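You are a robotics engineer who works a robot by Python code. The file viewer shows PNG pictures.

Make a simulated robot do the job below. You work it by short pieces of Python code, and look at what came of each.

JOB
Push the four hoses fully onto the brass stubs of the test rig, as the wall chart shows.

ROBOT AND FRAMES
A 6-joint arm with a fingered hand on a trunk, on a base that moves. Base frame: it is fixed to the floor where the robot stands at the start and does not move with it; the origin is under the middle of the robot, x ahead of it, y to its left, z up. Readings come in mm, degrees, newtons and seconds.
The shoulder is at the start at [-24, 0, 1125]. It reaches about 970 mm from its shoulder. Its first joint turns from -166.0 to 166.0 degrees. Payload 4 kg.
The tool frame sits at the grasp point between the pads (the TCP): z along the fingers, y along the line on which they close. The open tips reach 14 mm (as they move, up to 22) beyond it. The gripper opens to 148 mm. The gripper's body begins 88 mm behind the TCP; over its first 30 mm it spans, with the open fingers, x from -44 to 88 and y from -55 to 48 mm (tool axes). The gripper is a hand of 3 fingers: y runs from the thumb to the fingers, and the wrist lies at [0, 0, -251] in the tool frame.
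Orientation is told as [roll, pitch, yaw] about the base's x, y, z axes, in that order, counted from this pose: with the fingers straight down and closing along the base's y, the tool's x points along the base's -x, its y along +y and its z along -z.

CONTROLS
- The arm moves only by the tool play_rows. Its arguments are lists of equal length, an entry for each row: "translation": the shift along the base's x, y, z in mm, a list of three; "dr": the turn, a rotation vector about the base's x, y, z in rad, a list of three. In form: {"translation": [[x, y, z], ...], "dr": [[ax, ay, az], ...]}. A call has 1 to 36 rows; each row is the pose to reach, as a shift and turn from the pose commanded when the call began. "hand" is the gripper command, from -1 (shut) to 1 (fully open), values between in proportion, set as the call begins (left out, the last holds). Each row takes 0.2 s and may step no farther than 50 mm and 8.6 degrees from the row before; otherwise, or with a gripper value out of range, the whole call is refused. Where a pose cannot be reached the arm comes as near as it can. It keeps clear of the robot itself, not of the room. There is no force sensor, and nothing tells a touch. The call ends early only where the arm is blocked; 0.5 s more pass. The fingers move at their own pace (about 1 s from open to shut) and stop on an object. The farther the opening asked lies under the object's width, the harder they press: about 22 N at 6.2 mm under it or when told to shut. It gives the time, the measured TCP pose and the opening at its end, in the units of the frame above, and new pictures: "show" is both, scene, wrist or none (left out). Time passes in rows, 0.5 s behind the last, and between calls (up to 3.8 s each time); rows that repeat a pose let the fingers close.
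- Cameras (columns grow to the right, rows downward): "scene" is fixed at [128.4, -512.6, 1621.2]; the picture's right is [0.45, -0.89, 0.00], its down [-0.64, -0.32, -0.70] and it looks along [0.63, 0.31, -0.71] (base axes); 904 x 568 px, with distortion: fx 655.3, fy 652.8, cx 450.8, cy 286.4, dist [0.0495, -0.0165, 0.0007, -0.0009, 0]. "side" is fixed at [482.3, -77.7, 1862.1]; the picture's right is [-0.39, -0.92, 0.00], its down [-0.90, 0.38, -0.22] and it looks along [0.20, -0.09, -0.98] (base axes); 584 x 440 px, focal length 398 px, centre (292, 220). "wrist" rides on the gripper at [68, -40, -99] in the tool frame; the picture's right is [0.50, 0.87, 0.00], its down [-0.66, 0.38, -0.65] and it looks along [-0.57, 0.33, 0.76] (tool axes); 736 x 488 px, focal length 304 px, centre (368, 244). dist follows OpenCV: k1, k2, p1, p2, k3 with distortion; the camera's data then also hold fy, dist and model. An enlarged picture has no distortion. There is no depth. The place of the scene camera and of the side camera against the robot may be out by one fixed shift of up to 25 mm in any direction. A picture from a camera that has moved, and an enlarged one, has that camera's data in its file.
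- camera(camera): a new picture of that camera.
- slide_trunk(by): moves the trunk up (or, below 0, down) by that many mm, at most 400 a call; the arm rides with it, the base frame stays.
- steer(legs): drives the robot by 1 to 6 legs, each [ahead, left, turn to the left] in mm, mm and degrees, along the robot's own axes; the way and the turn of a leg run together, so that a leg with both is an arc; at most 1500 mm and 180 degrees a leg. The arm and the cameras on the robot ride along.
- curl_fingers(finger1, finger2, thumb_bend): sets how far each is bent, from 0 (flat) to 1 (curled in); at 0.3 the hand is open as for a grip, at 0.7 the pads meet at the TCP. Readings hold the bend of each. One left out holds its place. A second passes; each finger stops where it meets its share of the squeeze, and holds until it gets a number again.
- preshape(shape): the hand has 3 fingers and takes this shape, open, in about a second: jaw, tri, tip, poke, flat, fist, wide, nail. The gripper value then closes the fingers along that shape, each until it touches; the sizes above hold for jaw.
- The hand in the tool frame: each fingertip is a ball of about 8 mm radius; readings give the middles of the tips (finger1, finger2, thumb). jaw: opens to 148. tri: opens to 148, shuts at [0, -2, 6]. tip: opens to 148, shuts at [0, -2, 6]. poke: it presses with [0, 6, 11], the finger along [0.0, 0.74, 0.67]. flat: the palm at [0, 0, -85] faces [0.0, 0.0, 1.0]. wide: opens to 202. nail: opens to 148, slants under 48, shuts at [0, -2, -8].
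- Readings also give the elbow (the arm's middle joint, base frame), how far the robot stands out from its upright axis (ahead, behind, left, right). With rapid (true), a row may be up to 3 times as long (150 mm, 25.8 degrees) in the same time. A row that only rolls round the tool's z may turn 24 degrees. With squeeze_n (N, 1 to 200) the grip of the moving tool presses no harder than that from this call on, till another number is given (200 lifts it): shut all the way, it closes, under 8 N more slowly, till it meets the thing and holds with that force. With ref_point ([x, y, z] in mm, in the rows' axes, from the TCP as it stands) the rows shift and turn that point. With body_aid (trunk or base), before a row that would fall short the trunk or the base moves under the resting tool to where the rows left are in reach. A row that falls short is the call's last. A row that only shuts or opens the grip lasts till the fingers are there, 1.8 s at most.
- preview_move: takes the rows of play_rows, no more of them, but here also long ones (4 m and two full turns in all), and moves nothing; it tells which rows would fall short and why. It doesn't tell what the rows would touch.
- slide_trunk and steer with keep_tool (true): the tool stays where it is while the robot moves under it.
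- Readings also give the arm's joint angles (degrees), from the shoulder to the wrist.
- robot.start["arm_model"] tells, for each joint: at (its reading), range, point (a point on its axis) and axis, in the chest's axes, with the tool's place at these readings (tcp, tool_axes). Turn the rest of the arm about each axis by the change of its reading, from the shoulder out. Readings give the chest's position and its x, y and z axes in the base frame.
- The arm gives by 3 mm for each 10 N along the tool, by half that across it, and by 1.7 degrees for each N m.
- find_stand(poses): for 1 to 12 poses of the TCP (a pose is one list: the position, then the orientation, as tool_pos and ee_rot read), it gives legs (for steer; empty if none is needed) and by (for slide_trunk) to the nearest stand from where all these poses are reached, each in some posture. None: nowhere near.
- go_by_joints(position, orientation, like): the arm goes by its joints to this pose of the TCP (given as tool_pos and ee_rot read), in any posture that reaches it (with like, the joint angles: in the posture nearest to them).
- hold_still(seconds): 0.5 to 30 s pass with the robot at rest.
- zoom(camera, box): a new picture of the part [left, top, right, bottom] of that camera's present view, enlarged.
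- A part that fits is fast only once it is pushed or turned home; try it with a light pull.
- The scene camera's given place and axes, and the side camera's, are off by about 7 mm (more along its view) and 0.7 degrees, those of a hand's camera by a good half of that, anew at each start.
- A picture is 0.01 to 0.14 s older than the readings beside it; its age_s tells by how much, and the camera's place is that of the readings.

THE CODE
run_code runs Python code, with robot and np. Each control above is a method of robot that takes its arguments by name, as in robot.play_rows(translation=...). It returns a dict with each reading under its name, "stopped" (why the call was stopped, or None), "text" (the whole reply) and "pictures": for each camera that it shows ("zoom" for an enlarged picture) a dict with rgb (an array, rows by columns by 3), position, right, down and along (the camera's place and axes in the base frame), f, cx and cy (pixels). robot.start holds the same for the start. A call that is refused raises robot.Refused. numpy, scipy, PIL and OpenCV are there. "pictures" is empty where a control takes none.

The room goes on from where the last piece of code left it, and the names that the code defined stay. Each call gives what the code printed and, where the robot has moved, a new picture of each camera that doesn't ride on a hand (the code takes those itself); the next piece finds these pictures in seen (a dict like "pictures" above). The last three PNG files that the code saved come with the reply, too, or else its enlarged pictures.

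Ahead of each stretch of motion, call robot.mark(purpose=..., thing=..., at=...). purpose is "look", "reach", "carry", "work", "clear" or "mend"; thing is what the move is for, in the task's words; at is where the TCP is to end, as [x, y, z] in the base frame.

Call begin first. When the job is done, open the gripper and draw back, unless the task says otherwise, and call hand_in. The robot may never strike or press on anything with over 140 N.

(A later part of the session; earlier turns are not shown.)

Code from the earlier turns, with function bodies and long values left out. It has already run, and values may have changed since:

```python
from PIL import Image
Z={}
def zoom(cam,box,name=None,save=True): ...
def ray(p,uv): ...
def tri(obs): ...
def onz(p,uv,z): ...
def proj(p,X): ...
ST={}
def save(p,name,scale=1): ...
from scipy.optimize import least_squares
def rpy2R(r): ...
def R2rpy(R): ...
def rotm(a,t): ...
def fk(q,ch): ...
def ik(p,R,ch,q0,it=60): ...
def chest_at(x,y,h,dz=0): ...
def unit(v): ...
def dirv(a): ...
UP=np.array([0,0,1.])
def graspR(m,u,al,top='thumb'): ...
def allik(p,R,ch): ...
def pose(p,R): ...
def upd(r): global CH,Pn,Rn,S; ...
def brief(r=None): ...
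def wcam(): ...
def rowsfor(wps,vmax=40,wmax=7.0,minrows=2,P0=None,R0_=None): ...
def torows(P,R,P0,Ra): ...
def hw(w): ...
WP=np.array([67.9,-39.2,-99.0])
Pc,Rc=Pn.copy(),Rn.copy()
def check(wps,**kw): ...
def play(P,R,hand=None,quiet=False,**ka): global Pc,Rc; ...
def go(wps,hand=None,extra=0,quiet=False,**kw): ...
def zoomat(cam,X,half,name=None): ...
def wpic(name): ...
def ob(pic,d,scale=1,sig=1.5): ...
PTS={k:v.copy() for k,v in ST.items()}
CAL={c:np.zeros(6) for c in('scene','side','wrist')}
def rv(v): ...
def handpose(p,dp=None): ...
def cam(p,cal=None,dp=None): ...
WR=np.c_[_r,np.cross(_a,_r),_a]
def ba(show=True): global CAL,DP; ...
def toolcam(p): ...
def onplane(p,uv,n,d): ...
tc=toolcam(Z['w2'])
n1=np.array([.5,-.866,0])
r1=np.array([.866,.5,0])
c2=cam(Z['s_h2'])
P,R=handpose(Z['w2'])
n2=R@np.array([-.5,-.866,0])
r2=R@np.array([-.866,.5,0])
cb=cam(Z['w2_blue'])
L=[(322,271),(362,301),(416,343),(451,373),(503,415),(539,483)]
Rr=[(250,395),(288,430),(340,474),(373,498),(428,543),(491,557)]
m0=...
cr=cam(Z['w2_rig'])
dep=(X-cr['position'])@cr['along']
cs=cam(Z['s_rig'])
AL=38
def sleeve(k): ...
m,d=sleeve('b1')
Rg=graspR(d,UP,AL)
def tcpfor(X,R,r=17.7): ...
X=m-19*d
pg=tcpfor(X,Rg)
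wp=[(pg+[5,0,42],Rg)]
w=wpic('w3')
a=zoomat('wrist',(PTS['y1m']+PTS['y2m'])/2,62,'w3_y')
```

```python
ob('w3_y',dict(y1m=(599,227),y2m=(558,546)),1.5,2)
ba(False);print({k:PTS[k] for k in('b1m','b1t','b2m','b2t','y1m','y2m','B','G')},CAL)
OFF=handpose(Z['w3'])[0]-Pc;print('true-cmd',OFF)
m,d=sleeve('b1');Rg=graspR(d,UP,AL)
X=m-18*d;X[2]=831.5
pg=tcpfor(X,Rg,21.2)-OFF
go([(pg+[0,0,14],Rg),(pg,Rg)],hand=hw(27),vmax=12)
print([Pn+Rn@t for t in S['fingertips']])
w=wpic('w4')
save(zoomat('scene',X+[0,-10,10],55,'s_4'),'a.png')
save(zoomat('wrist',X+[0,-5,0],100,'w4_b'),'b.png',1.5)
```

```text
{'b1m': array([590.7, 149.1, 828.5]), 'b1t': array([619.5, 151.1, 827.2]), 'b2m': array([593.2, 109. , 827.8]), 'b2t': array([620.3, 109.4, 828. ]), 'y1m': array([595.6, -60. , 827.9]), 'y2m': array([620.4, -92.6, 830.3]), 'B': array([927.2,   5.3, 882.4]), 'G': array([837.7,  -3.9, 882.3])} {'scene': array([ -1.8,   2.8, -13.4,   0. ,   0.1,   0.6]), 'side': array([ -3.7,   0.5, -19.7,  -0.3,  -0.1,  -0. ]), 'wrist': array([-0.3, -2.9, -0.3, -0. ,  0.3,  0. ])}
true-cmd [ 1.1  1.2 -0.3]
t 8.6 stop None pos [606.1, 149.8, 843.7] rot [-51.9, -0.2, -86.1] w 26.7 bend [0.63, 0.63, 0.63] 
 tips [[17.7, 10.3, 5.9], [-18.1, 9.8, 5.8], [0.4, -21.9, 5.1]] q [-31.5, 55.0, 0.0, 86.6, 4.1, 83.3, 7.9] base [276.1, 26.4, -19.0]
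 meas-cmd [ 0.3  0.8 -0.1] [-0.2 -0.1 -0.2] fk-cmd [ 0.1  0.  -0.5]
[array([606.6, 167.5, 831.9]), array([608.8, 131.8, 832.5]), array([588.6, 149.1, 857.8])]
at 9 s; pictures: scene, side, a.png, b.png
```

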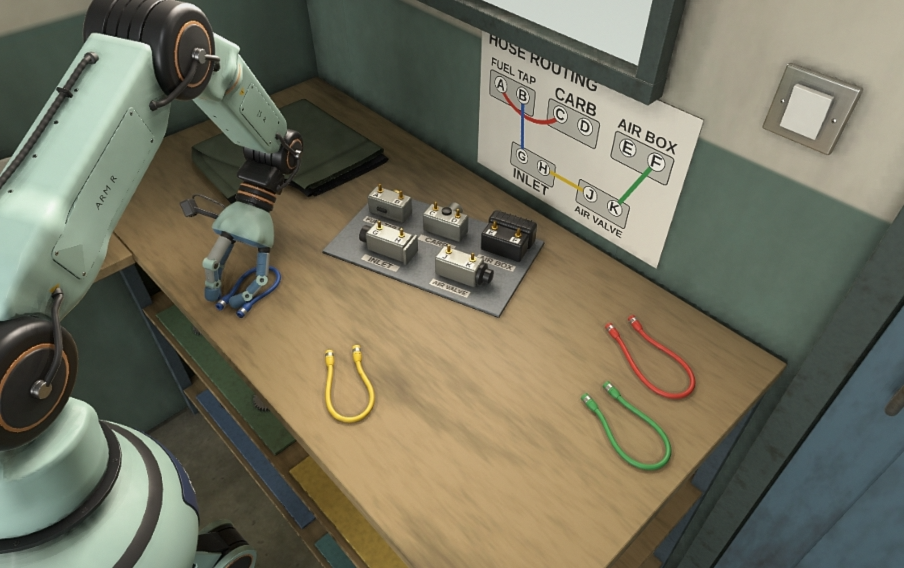

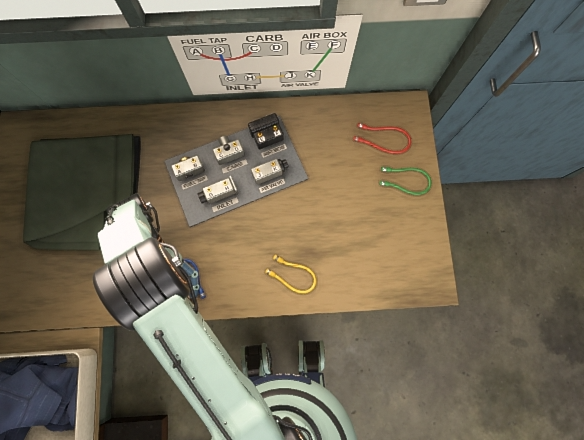

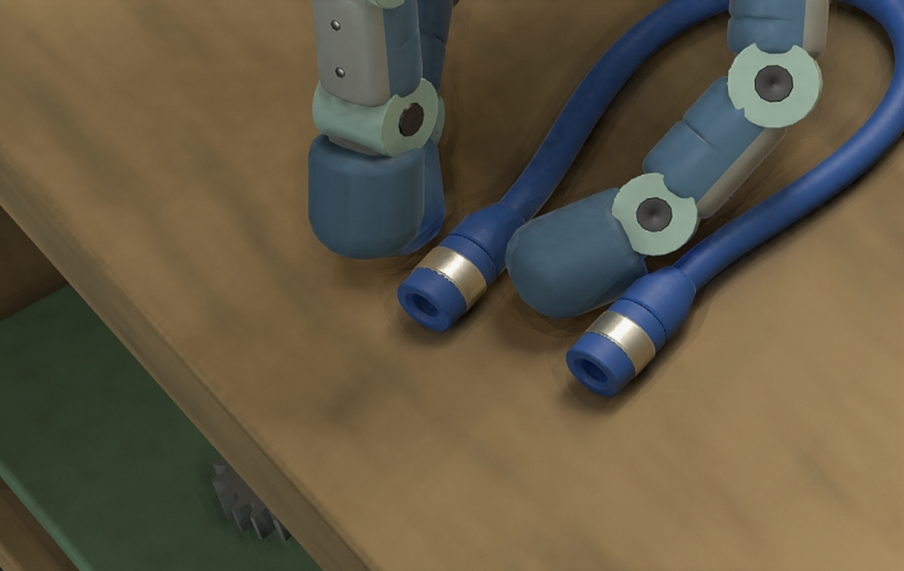

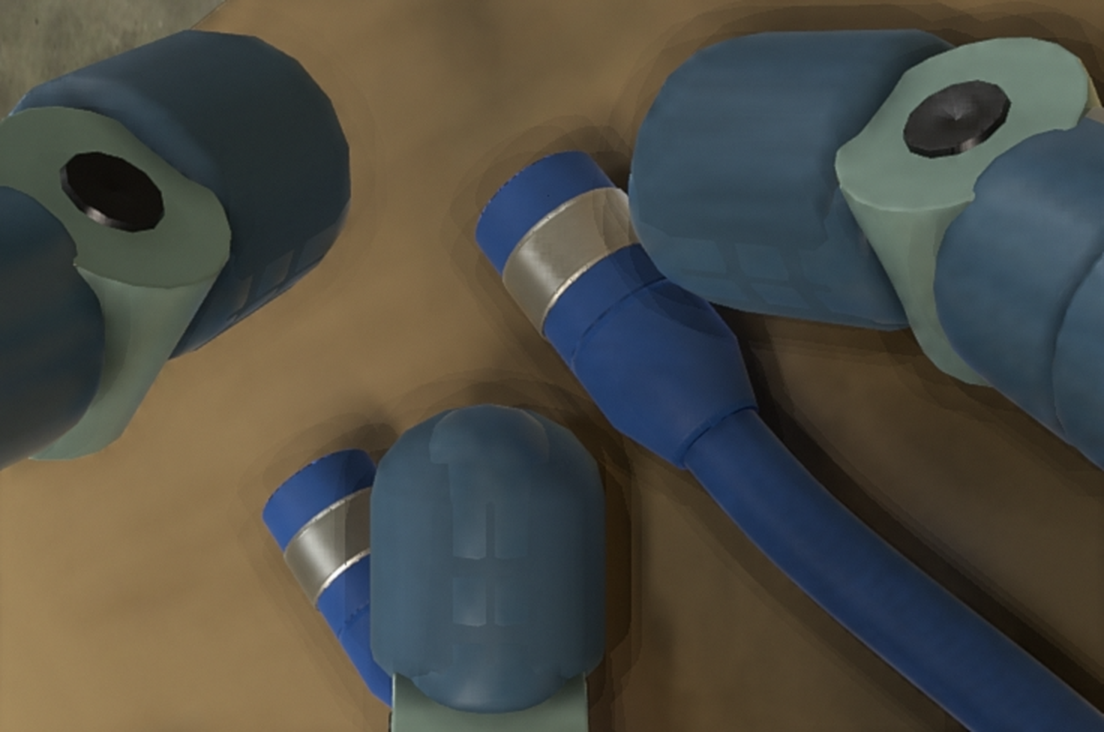

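```python
from scipy.ndimage import map_coordinates, gaussian_filter
from PIL import ImageDraw
GEO=dict(R=6.3,Rb=6.42,s1=4.6,s2=10.9,s3=14.9,s4=21.3,L=27.5,Rt=3.9)
def model_pts(c,M,dv,geo=None):
    # returns list of (s, radius, radial unit vector, kind)
    g=geo or GEO;v=c['position']-(M-12*dv);vp=v-(v@dv)*dv;D=np.linalg.norm(vp);e1=vp/D;e2=np.cross(dv,e1)
    th=np.arccos(g['R']/D);out=[]
    for sg in(1,-1):
        e=np.cos(th)*e1+sg*np.sin(th)*e2
        for s in np.r_[np.linspace(.8,3.8,4),np.linspace(11.7,20.5,9)]: out.append((s,'R',e,0))
        for s in np.linspace(5.3,10.2,5): out.append((s,'Rb',e,0))
    front=(c['position']-M)@dv>0
    for a in np.linspace(-1.3,1.3,13):
        e=np.cos(a)*e1+np.sin(a)*e2
        out+=[('s1','Rb',e,1),('s2','Rb',e,1),(0,'R',-e if front else e,1)]
        if not front: out.append(('L','Rt',e,1))
    return out
def mp3(items,M,dv,g):
    s=np.array([g[i[0]] if isinstance(i[0],str) else i[0] for i in items]);r=np.array([g[i[1]] for i in items]);E=np.array([i[2] for i in items])
    E=E-np.outer(E@dv,dv);E/=np.linalg.norm(E,axis=1)[:,None]
    X=M-np.outer(s,dv)+E*r[:,None];T=np.where(np.array([i[3] for i in items])[:,None]==0,dv,np.cross(dv,E))
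    return X,T
def fit_sleeve(views,M,dv,rng=(14,8,5,3,3),free=(),prior=None,draw=None,masks=None):
    # views: list of (picture, camera dict)
    g=dict(GEO);M=np.array(M,float);dv=unit(dv)
    ims=[gaussian_filter(np.array(p['rgb'],float),(0.8,0.8,0)) for p,c in views]
    for rg in rng:
        data=[]
        for vi,((p,c),im) in enumerate(zip(views,ims)):
            it=model_pts(c,M,dv,g);X,T=mp3(it,M,dv,g);uv=proj(c,X);t=proj(c,X+.1*T)-uv;t/=np.linalg.norm(t,axis=1)[:,None];n=np.c_[-t[:,1],t[:,0]]
            ppm=c['f']/((M-c['position'])@c['along']);rr=max(2.5,rg*ppm/9)
            ks=np.arange(-rr,rr+.01,.25);Q=uv[:,None]+n[:,None]*ks[None,:,None]
            def smp(Q): return np.stack([map_coordinates(im[...,ch],[Q[...,1]-.5,Q[...,0]-.5],order=1,mode='nearest') for ch in range(3)],-1)
            G=sum(np.linalg.norm(smp(Q+n[:,None]*.8+o*t[:,None])-smp(Q-n[:,None]*.8+o*t[:,None]),axis=-1) for o in(-1,0,1))/3
            Gw=G*np.exp(-.5*(ks/(1.2*rr))**2);j=Gw.argmax(1);ok=(G.max(1)>7)&(j>0)&(j<len(ks)-1)
            if masks and masks[vi] is not None: ok&=~masks[vi](uv)
            data.append((c,[i for i,o in zip(it,ok) if o],(uv+n*ks[j][:,None])[ok],n[ok],ppm))
        b1=unit(np.cross(dv,[.3,.5,.8]));b2=np.cross(dv,b1)
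        def un(x):
            gg=dict(g)
            for k,v in zip(free,x[5:]):gg[k]=g[k]+v
            return M+x[:3],unit(dv+(x[3]*b1+x[4]*b2)/20),gg
        def res(x):
            M_,d_,gg=un(x);r=[((proj(c,mp3(it,M_,d_,gg)[0])-uv)*n).sum(1)/max(.6,.06*ppm) for c,it,uv,n,ppm in data if len(it)]
            r.append(x[:5]*.02)
            if prior: r.append(np.array(prior(M_,d_),float))
            return np.concatenate(r)
        s=least_squares(res,np.zeros(5+len(free)),loss='cauchy',f_scale=1.5 if rg<6 else 4);M,dv,g=un(s.x)
    r=res(s.x);print('fit inliers %d/%d'%((np.abs(r)<2).sum(),len(r)),{k:round(g[k],2) for k in free})
    if draw:
        tiles=[]
        for (p,c),dt in zip(views,data):
            uv=proj(c,mp3(model_pts(c,M,dv,g),M,dv,g)[0]);ce=proj(c,M-12*dv);h=dt[4]*24;k=250/h
            im=Image.fromarray(np.array(p['rgb']).astype(np.uint8)).transform((500,500),Image.EXTENT,(ce[0]-h,ce[1]-h,ce[0]+h,ce[1]+h),Image.BICUBIC);dr=ImageDraw.Draw(im)
            for u in (uv-ce+h)*k: dr.ellipse([u[0]-1.5,u[1]-1.5,u[0]+1.5,u[1]+1.5],fill=(255,0,255))
            tiles.append(np.array(im))
        Image.fromarray(np.hstack(tiles)).save(draw)
    return M,dv
M,dv=fit_sleeve([(Z[k],cam(Z[k])) for k in('w4_b','s_4','w2_blue','s_blue','d_blue') if k!='w2_blue'],PTS['b1m'],unit(PTS['b1m']-PTS['b1t']),free=('R','Rb','s1','s2','L','Rt'),draw='a.png');print(M,dv.round(3).tolist())
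M2,dv2=fit_sleeve([(Z[k],cam(Z[k])) for k in('w2_blue','s_4','d_blue')],PTS['b2m'],unit(PTS['b2m']-PTS['b2t']),free=('R','Rb','s1','s2','L','Rt'),draw='b.png');print(M2,dv2.round(3).tolist())
```

```text
fit inliers 212/271 {'R': np.float64(6.16), 'Rb': np.float64(6.45), 's1': np.float64(4.75), 's2': np.float64(10.72), 'L': np.float64(28.1), 'Rt': np.float64(3.92)}
[590.8 149.1 827.6] [-0.999, -0.055, 0.001]
fit inliers 205/218 {'R': np.float64(6.14), 'Rb': np.float64(6.42), 's1': np.float64(4.76), 's2': np.float64(10.83), 'L': np.float64(25.82), 'Rt': np.float64(1.82)}
[593.4 108.6 827.5] [-1.0, -0.026, -0.005]
at 9 s; pictures: a.png, b.png
```

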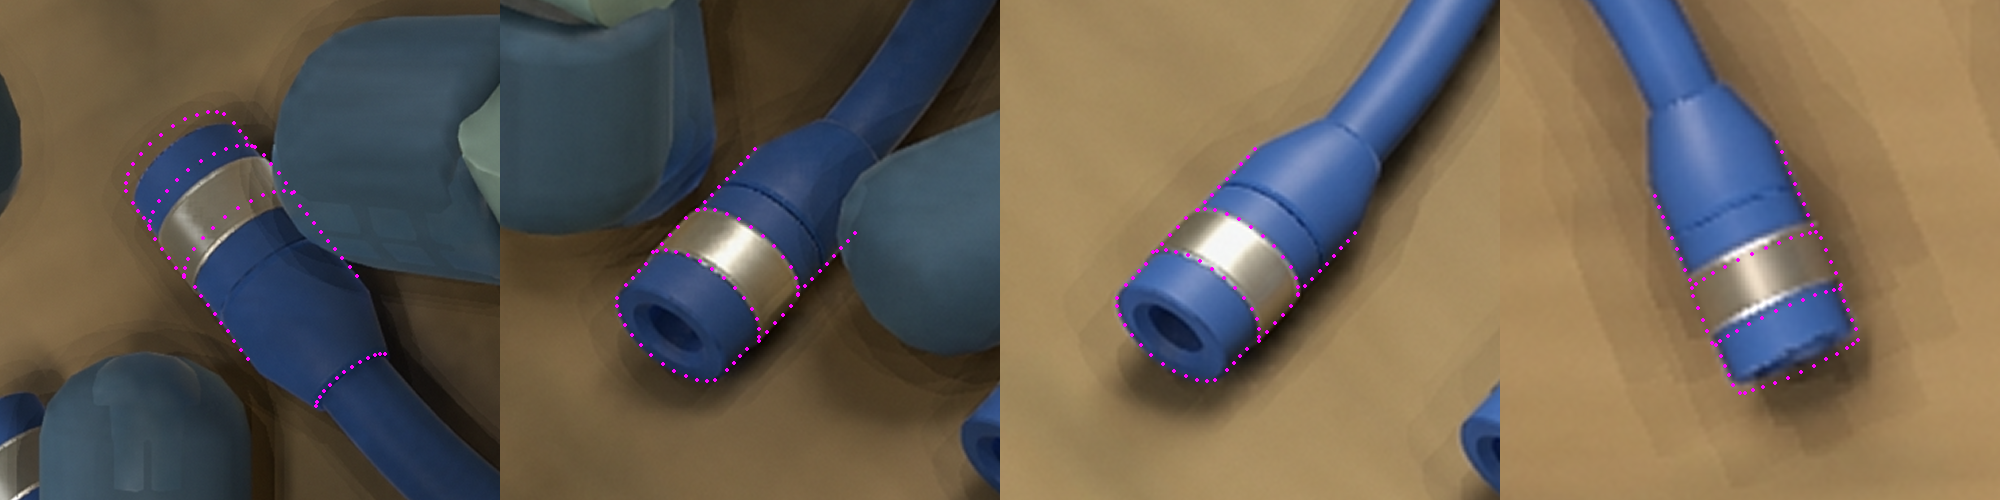

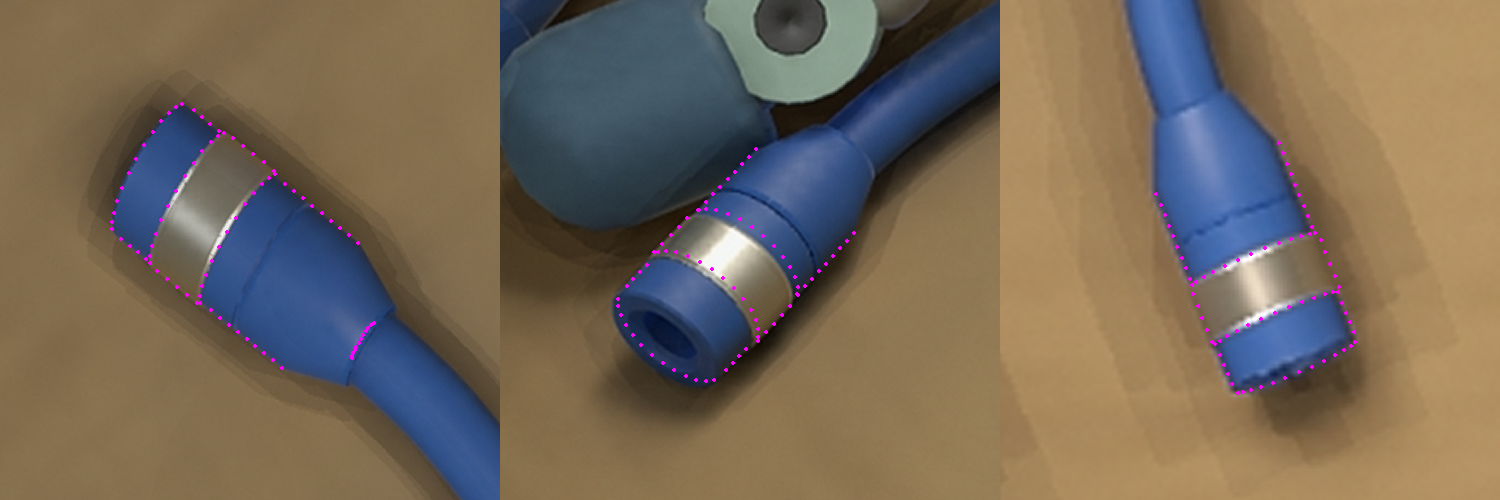

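```python
GEO.update(R=6.15,Rb=6.43,s1=4.75,s2=10.75,L=27.0,Rt=3.9)
p=Pc+[2.3,0.3,-4.2]
go([(p,Rc)],vmax=3)
print([Pn+Rn@t for t in S['fingertips']])
play([p]*3,[Rc]*3,hand=-1)
print([Pn+Rn@t for t in S['fingertips']])
save(zoomat('scene',X+[0,-10,10],55,'s_5'),'a.png')
save(zoomat('wrist',X+[0,-5,0],100,'w5_b'),'b.png',1.5)
```

```text
t 9.7 stop None pos [609.5, 149.8, 839.7] rot [-51.9, -0.3, -86.1] w 26.3 bend [0.64, 0.63, 0.63] 
 tips [[18.1, 10.3, 5.0], [-18.9, 8.7, 6.5], [0.4, -21.9, 5.1]] q [-31.5, 55.7, 0.0, 85.8, 4.0, 83.4, 8.0] base [276.1, 26.4, -19.0]
 meas-cmd [1.4 0.5 0.1] [-0.3 -0.1 -0.2] fk-cmd [-0.1 -0.1 -0.1]
[array([610.7, 168. , 828.4]), array([611. , 130.9, 828.9]), array([592. , 149.1, 853.8])]
t 11.5 stop None pos [610.0, 149.9, 839.7] rot [-51.9, -0.2, -86.1] w 5.6 bend [0.7, 0.71, 0.75] 
 tips [[9.8, 2.2, 4.4], [-9.2, 0.6, 4.1], [0.0, 0.7, 1.1]] q [-31.5, 55.7, 0.0, 85.7, 4.0, 83.4, 7.9] base [276.1, 26.4, -19.0]
 meas-cmd [1.9 0.6 0.1] [-0.2 -0.1 -0.2] fk-cmd [ 0.7  0.1 -0.1]
[array([607.2, 159.5, 835.2]), array([607.8, 140.5, 836.7]), array([609.6, 149.9, 838.5])]
at 12 s; pictures: scene, side, a.png, b.png
```

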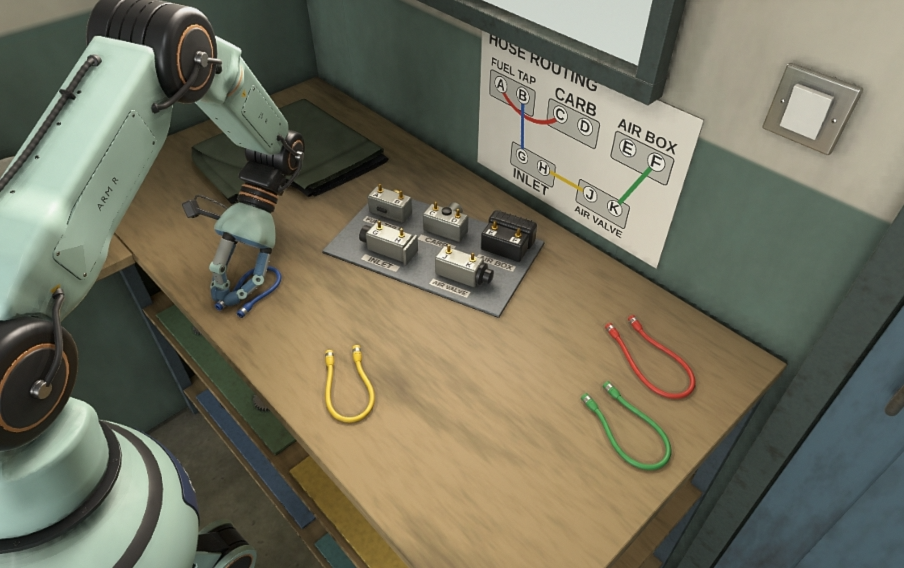

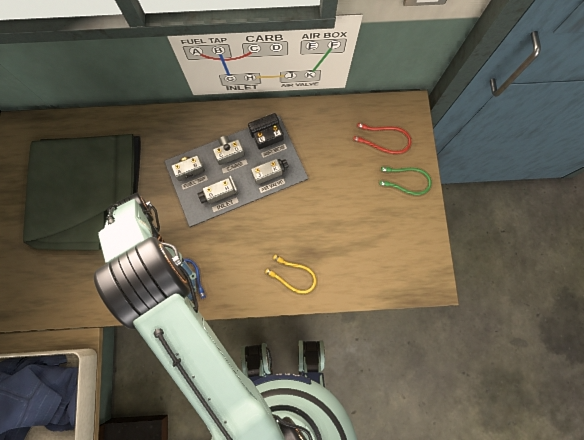

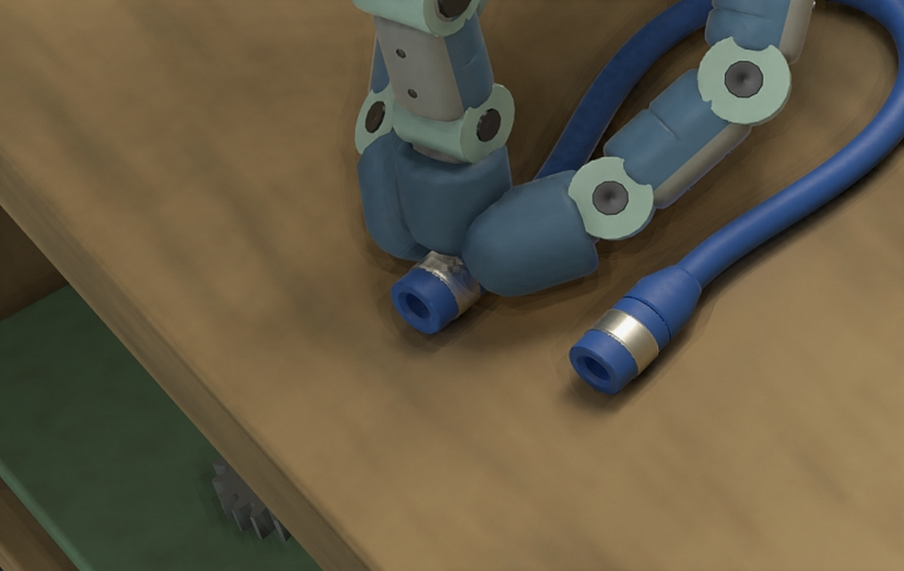

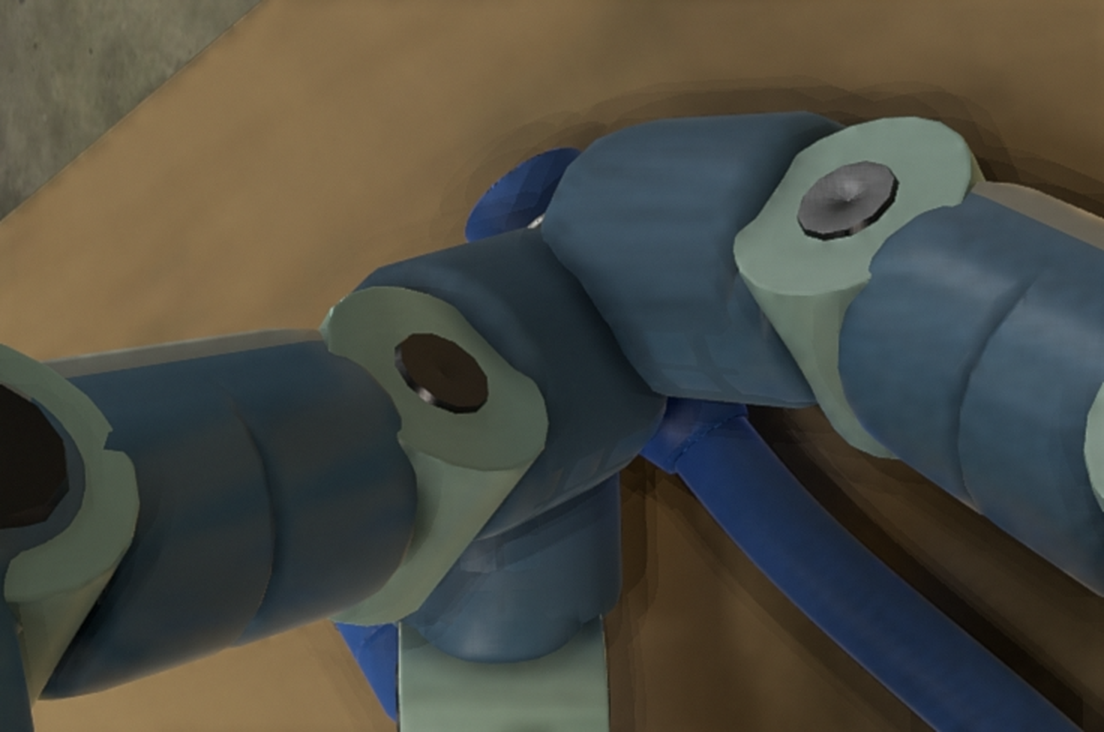

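```python
robot.mark(purpose='mend',thing='blue hose',at=(Pc+[0,0,-1.5]).tolist())
p=Pc+[0.5,0,-1.5]
play([Pc,p,p],[Rc]*3,hand=hw(25))
print([Pn+Rn@t for t in S['fingertips']])
upd(robot.curl_fingers(finger1=0.69,finger2=0.69));brief()
print([Pn+Rn@t for t in S['fingertips']])
save(zoomat('scene',X+[0,-10,10],55,'s_6'),'a.png')
save(zoomat('wrist',X+[0,-5,0],100,'w6_b'),'b.png',1.5)
```

```text
t 13.3 stop None pos [608.7, 149.0, 838.1] rot [-51.9, -0.2, -86.1] w 25.5 bend [0.64, 0.64, 0.63] 
 tips [[17.0, 8.9, 5.7], [-18.6, 9.1, 5.9], [0.6, -20.1, 4.8]] q [-31.4, 55.8, 0.0, 85.6, 4.0, 83.5, 7.9] base [276.1, 26.4, -19.0]
 meas-cmd [ 0.1 -0.3 -0. ] [-0.2 -0.1 -0.2] fk-cmd [ 0.3 -0.5  1.1]
[array([608.6, 166. , 827.5]), array([610.9, 130.5, 827.4]), array([592.5, 148.5, 851. ])]
t 14.7 stop None pos [609.2, 149.2, 838.2] rot [-51.9, -0.2, -86.1] w 14.9 bend [0.66, 0.65, 0.63] 
 tips [[12.2, 6.7, 8.3], [-12.6, 7.2, 7.4], [0.6, -20.1, 4.8]] q [-31.4, 55.9, 0.0, 85.4, 4.0, 83.5, 7.8] base [276.1, 26.4, -19.0]
[array([606. , 161.2, 827.8]), array([608.7, 136.5, 828. ]), array([593. , 148.7, 851.1])]
at 15 s; pictures: scene, side, a.png, b.png
```

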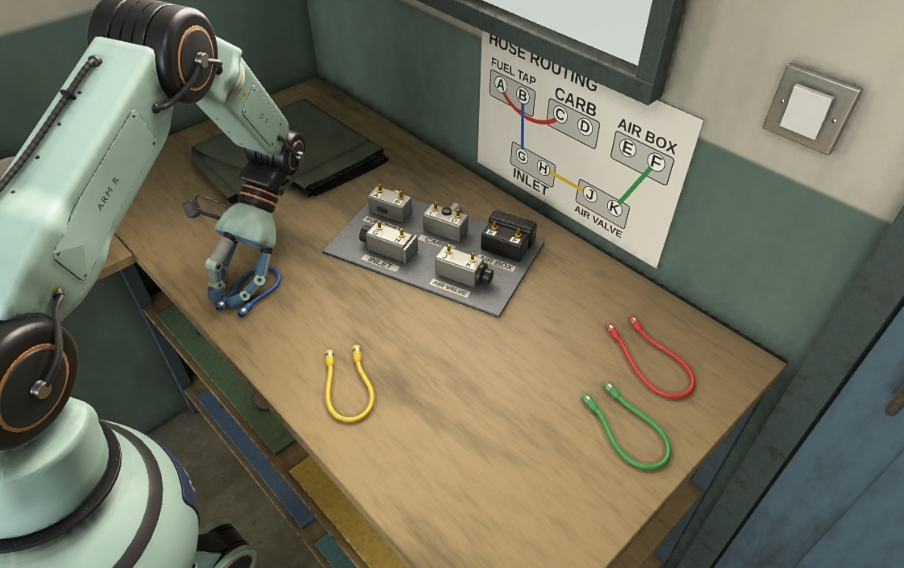

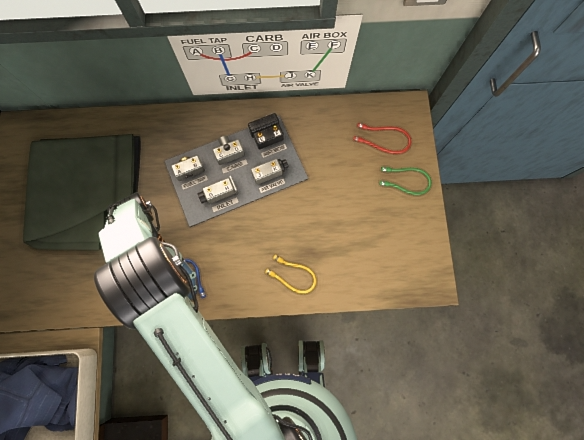

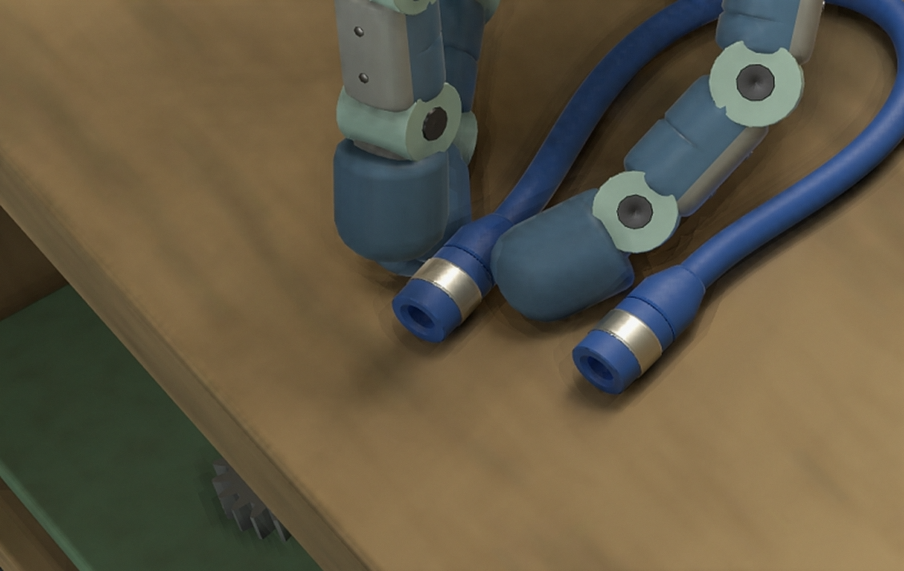

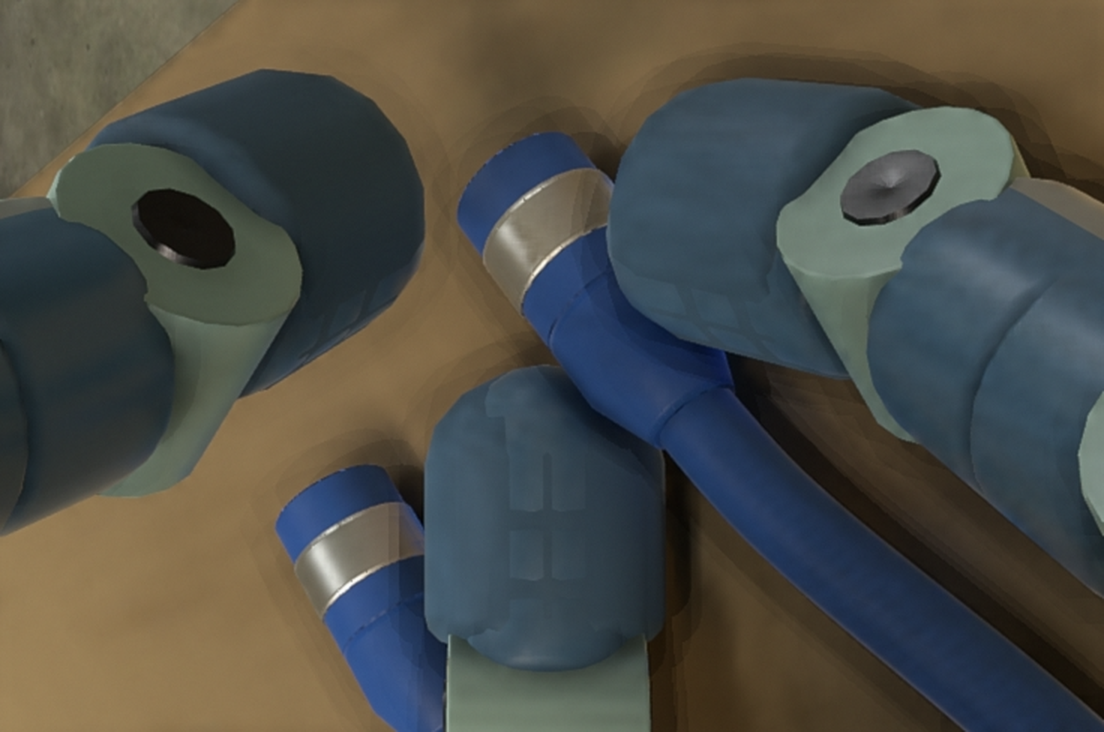

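```python
def inhand(p,M0,d0,draw='f.png',xc=None,rng=(20,12,8,5,3,3),sx=.4):
    tips=p['tips'];xc=(tips[0,0]+tips[1,0])/2 if xc is None else xc;pm=(tips[0]+tips[1])/2
    def prior(M,d):
        Q=M+((pm-M)@d)*d;return [(Q[0]-xc)/sx*3]
    M,d=fit_sleeve([(p,toolcam(p))],M0,d0,prior=prior,draw=draw,rng=rng)
    sp=(M-pm)@d;Q=M-sp*d
    print('mouth',M,'dir',d.round(3).tolist(),'alpha %.1f'%np.degrees(np.arctan2(-d[1],d[2])),'side %.1f'%np.degrees(np.arcsin(d[0])),'pinch s %.1f'%sp,'off',Q-pm)
    return M,d
d0=np.array([0,-.616,.788]);Mt,dt=inhand(Z['w6_b'],np.array([0,7,7.8])+17*d0,d0)
robot.mark(purpose='carry',thing='blue hose',at=[920,10,900])
go([(Pc+[0,0,15],Rc),(Pc+[10,0,70],Rc)],vmax=15)
save(zoomat('scene',Pn+[30,-10,-30],90,'s_7'),'a.png')
save(zoomat('wrist',Pn+Rn@[0,0,14],100,'w7_b'),'b.png',1.5)
Mt,dt=inhand(Z['w7_b'],Mt,dt)
```

```text
fit inliers 68/77 {}
mouth [-0.7 -2.8 23.9] dir [-0.006, -0.593, 0.805] alpha 36.3 side -0.4 pinch s 18.7 off [-0.4  1.4  1. ]
t 16.2 stop None pos [620.3, 151.0, 907.9] rot [-51.8, -0.1, -86.1] w 12.5 bend [0.69, 0.68, 0.63] 
 tips [[7.2, 6.3, 6.9], [-8.6, 5.7, 7.1], [0.6, -20.1, 4.8]] q [-31.8, 48.8, 0.0, 86.0, 4.2, 90.0, 8.5] base [276.1, 26.4, -19.0]
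 meas-cmd [ 1.7  1.7 -0.2] [-0.1 -0.2 -0.2] fk-cmd [ 0.6  0.8 -1. ]
fit inliers 25/29 {}
mouth [ 0.   7.7 26.2] dir [0.039, -0.12, 0.992] alpha 6.9 side 2.2 pinch s 18.9 off [-0.   4.   0.5]
at 16 s; pictures: scene, side, a.png, b.png, f.png
```

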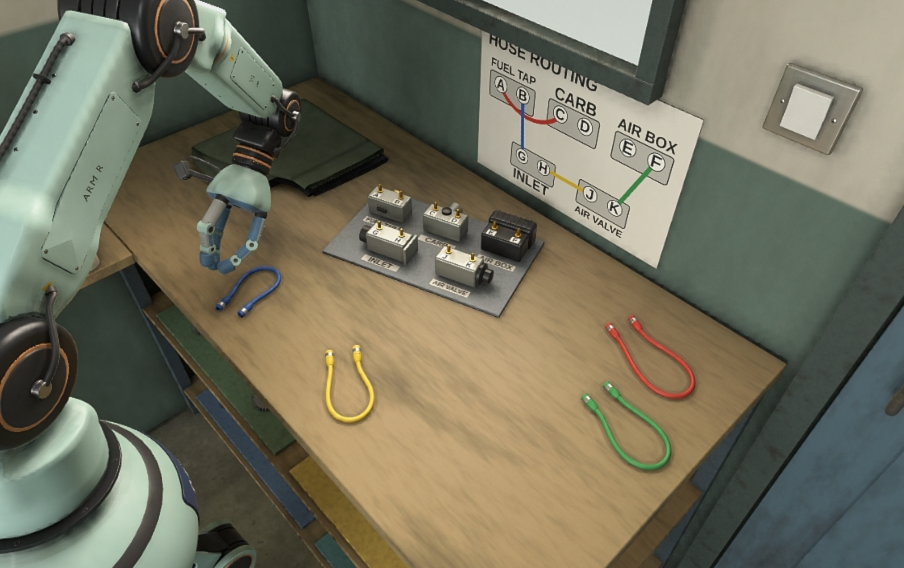

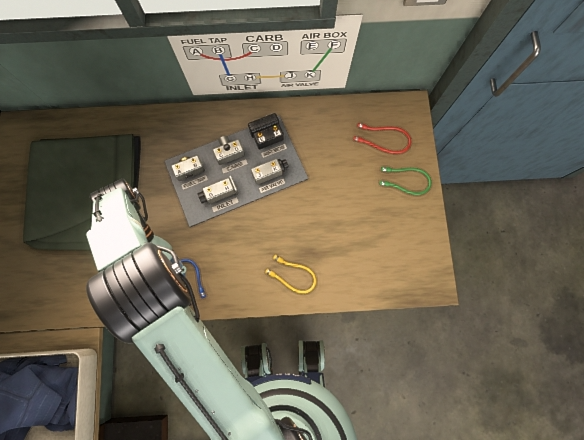

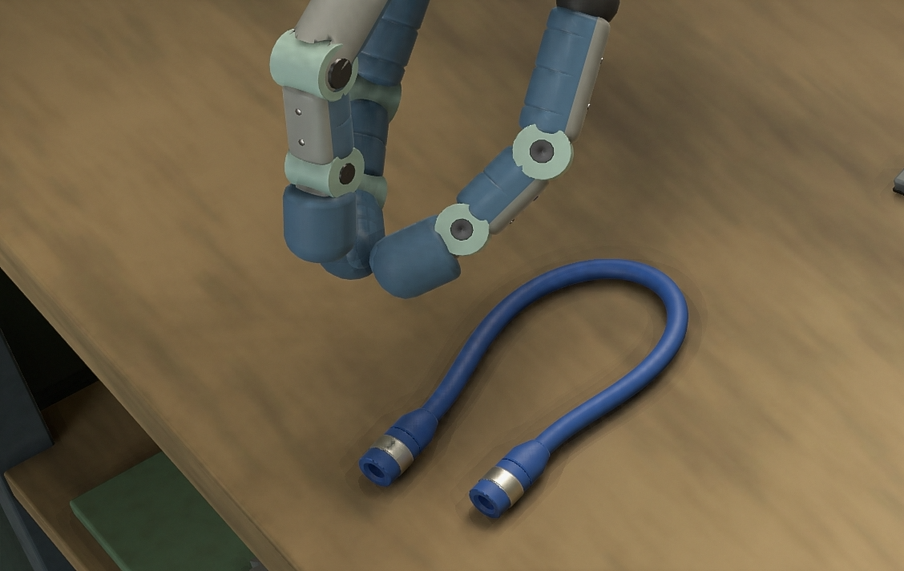

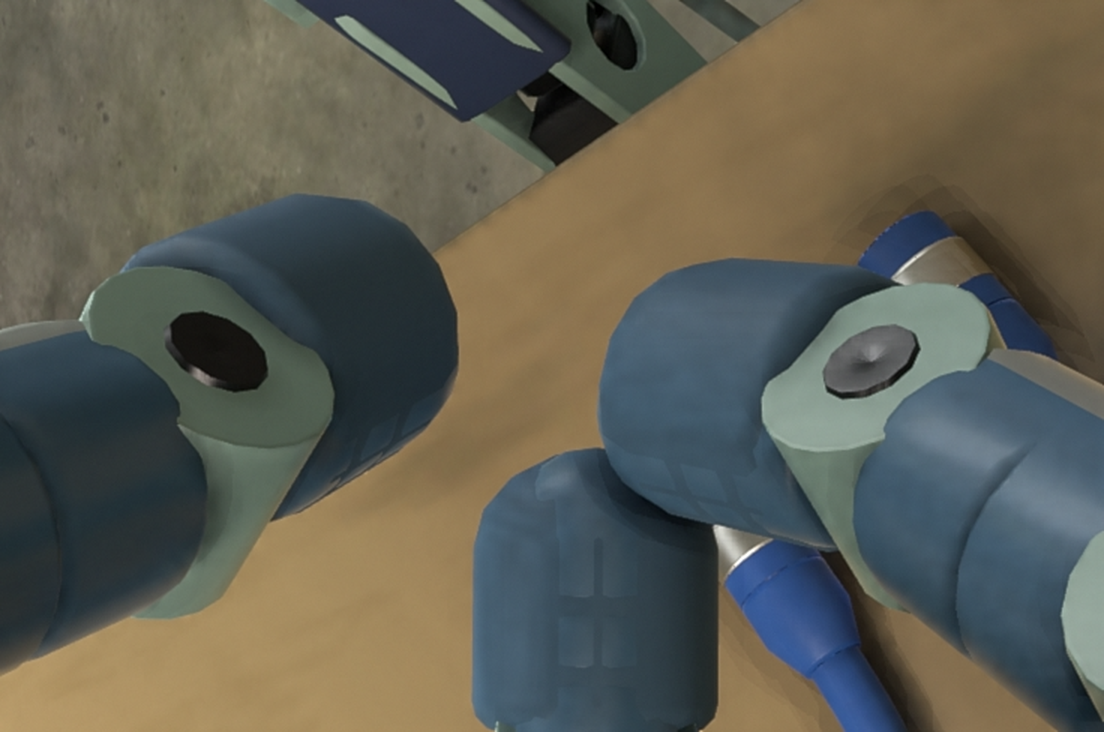

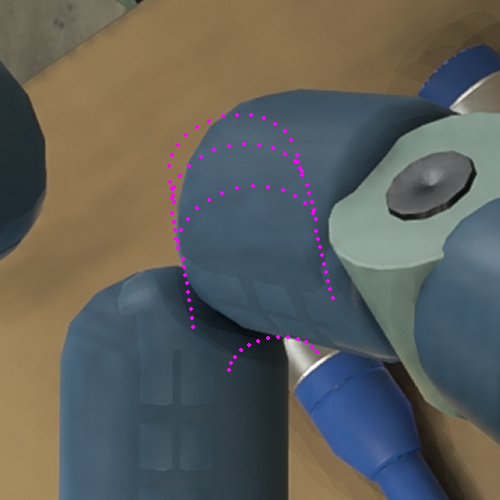

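```python
save(zoomat('scene',X+[10,-20,10],55,'s_7b'),'a.png')
def ontable(z=827.6): return lambda M,d:[(M[2]-z)/.15,d[2]/.03]
for pic in('s_4','s_5','s_6','s_7b'):
    for k in('b1','b2'):
        M,dv=fit_sleeve([(Z[pic],cam(Z[pic]))],PTS[k+'m'],unit(PTS[k+'m']-PTS[k+'t']),prior=ontable(),rng=(30,20,12,8,5,3,3));print(pic,k,M,np.degrees(np.arctan2(dv[1],dv[0])).round(1))
p=zoomat('scene',Pn+Rn@[0,0,0],35,'s_7c');c=cam(p)
im=Image.fromarray(np.array(p['rgb']).astype(np.uint8));dr=ImageDraw.Draw(im)
for t in p['tips']:
    Xw=Pn+Rn@t;u=proj(c,Xw);r=8*c['f']/((Xw-c['position'])@c['along']);dr.ellipse([u[0]-r,u[1]-r,u[0]+r,u[1]+r],outline=(255,0,255))
im.save('b.png')
ims=[]
for k in('w6_b','w7_b'):
    p=Z[k];c=toolcam(p);im=Image.fromarray(np.array(p['rgb']).astype(np.uint8));dr=ImageDraw.Draw(im)
    for t in p['tips']:
        u=proj(c,t);r=8*c['f']/((t-c['position'])@c['along']);dr.ellipse([u[0]-r,u[1]-r,u[0]+r,u[1]+r],outline=(255,0,255))
    ims.append(np.array(im))
Image.fromarray(np.hstack(ims)).save('c.png')
```

```text
fit inliers 77/79 {}
s_4 b1 [590.8 149.  827.6] -176.7
fit inliers 79/81 {}
s_4 b2 [592.4 108.5 827.6] -178.4
fit inliers 60/67 {}
s_5 b1 [590.  150.4 827.6] 179.0
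fit inliers 81/82 {}
s_5 b2 [593.1 108.4 827.6] -179.8
fit inliers 76/78 {}
s_6 b1 [588.  147.8 827.6] -176.6
fit inliers 79/81 {}
s_6 b2 [593.4 107.9 827.6] 179.8
fit inliers 78/79 {}
s_7b b1 [588.  148.1 827.6] -176.8
fit inliers 79/81 {}
s_7b b2 [593.4 107.9 827.6] 179.8
at 16 s; pictures: a.png, b.png, c.png
```

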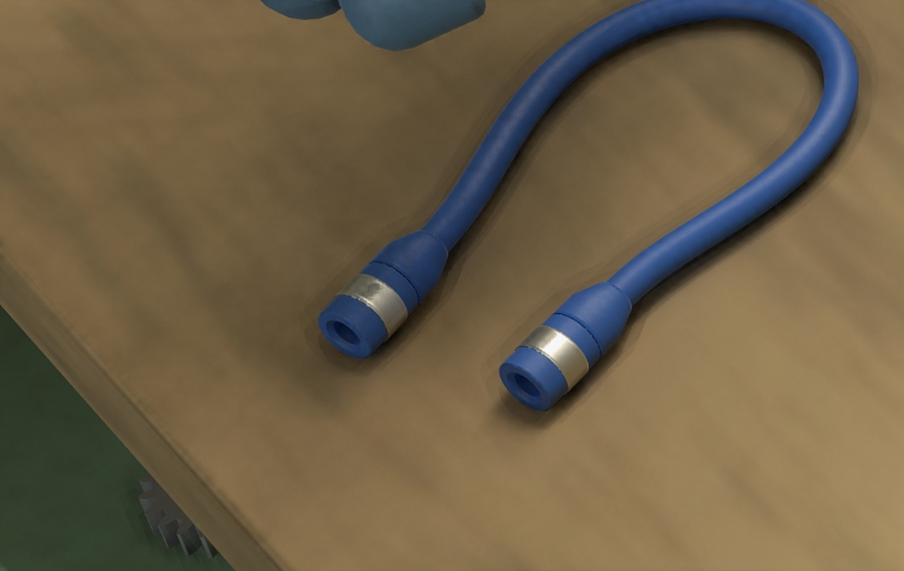

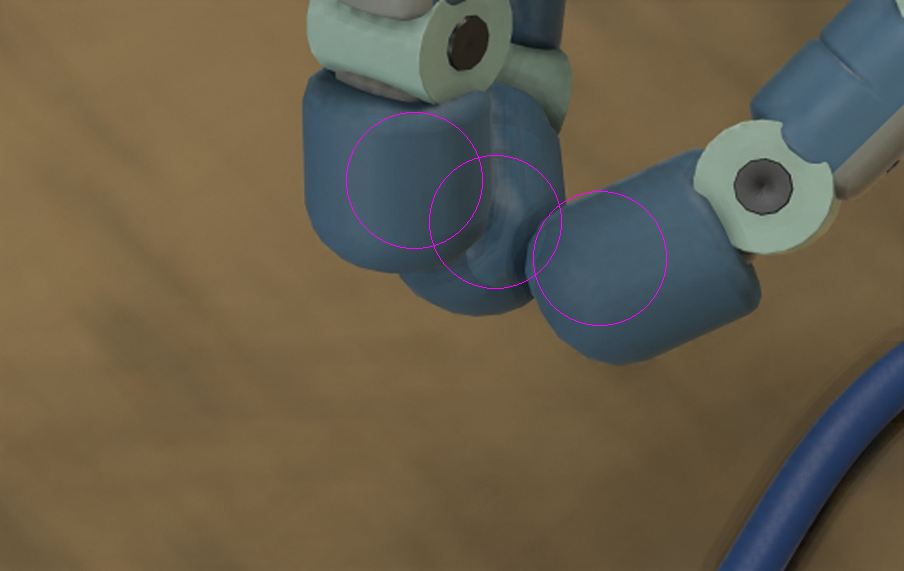

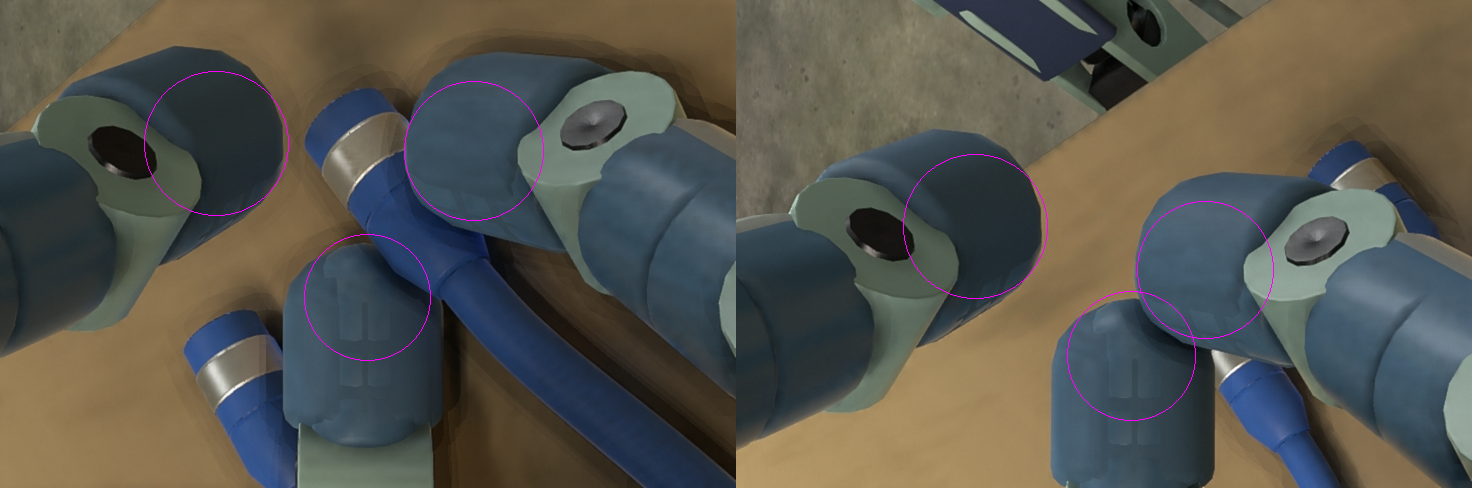

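```python
p=np.array([602.9,149.1,838.1])
robot.mark(purpose='mend',thing='blue hose',at=p.tolist())
go([(p+[2,0,16],Rc),(p,Rc)],hand=hw(25),vmax=20,squeeze_n=10)
print([Pn+Rn@t for t in S['fingertips']])
wa=zoomat('wrist',Pn+Rn@[0,0,10],100,'w8_a')
upd(robot.curl_fingers(finger1=0.69,finger2=0.69));brief()
wb=zoomat('wrist',Pn+Rn@[0,0,10],100,'w8_b')
play([p+[0,0,h] for h in(.5,1,2,4,6,8)],[Rc]*6)
wc=zoomat('wrist',Pn+Rn@[0,0,10],100,'w8_c')
save(zoomat('scene',X+[0,-10,10],55,'s_8'),'a.png')
wd=zoomat('wrist',Pn+Rn@[0,0,10],100,'w8_d')
def grid(ps,name,n=2):
    ims=[np.array(p['rgb']).astype(np.uint8) for p in ps];h=min(i.shape[0] for i in ims);w=min(i.shape[1] for i in ims);ims=[i[:h,:w] for i in ims]
    while len(ims)%n: ims.append(np.zeros_like(ims[0]))
    Image.fromarray(np.vstack([np.hstack(ims[i:i+n]) for i in range(0,len(ims),n)])).save(name)
grid([wa,wb,wc,wd],'b.png')
```

```text
t 17.6 stop None pos [604.8, 148.6, 839.2] rot [-51.9, 0.0, -86.1] w 24.8 bend [0.64, 0.64, 0.63] 
 tips [[17.5, 8.0, 5.1], [-17.4, 8.4, 6.3], [0.6, -20.1, 4.8]] q [-31.5, 55.5, 0.0, 86.6, 4.1, 82.8, 7.8] base [276.1, 26.4, -19.0]
 meas-cmd [ 1.9 -0.5  1.1] [ 0.  -0.1 -0.2] fk-cmd [ 1.9 -0.1  0.5]
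[array([604.5, 166.1, 829.8]), array([606.2, 131.3, 828.7]), array([588.6, 148.1, 852.1])]
t 18.5 stop None pos [604.4, 148.6, 839.0] rot [-51.9, 0.0, -86.1] w 16.5 bend [0.65, 0.65, 0.63] 
 tips [[15.8, 8.2, 5.8], [-14.9, 6.9, 6.9], [0.6, -20.1, 4.8]] q [-31.5, 55.4, 0.0, 86.7, 4.1, 82.7, 7.8] base [276.1, 26.4, -19.0]
t 19.9 stop None pos [603.0, 148.9, 844.5] rot [-51.9, 0.0, -86.1] w 17.8 bend [0.65, 0.64, 0.63] 
 tips [[14.1, 9.7, 6.5], [-15.4, 7.7, 7.0], [0.6, -20.1, 4.8]] q [-31.6, 54.4, 0.0, 87.5, 4.2, 82.9, 7.9] base [276.1, 26.4, -19.0]
 meas-cmd [ 0.1 -0.2 -1.6] [ 0.  -0.1 -0.2] fk-cmd [ 0.2  0.2 -0.5]
at 20 s; pictures: scene, side, a.png, b.png
```

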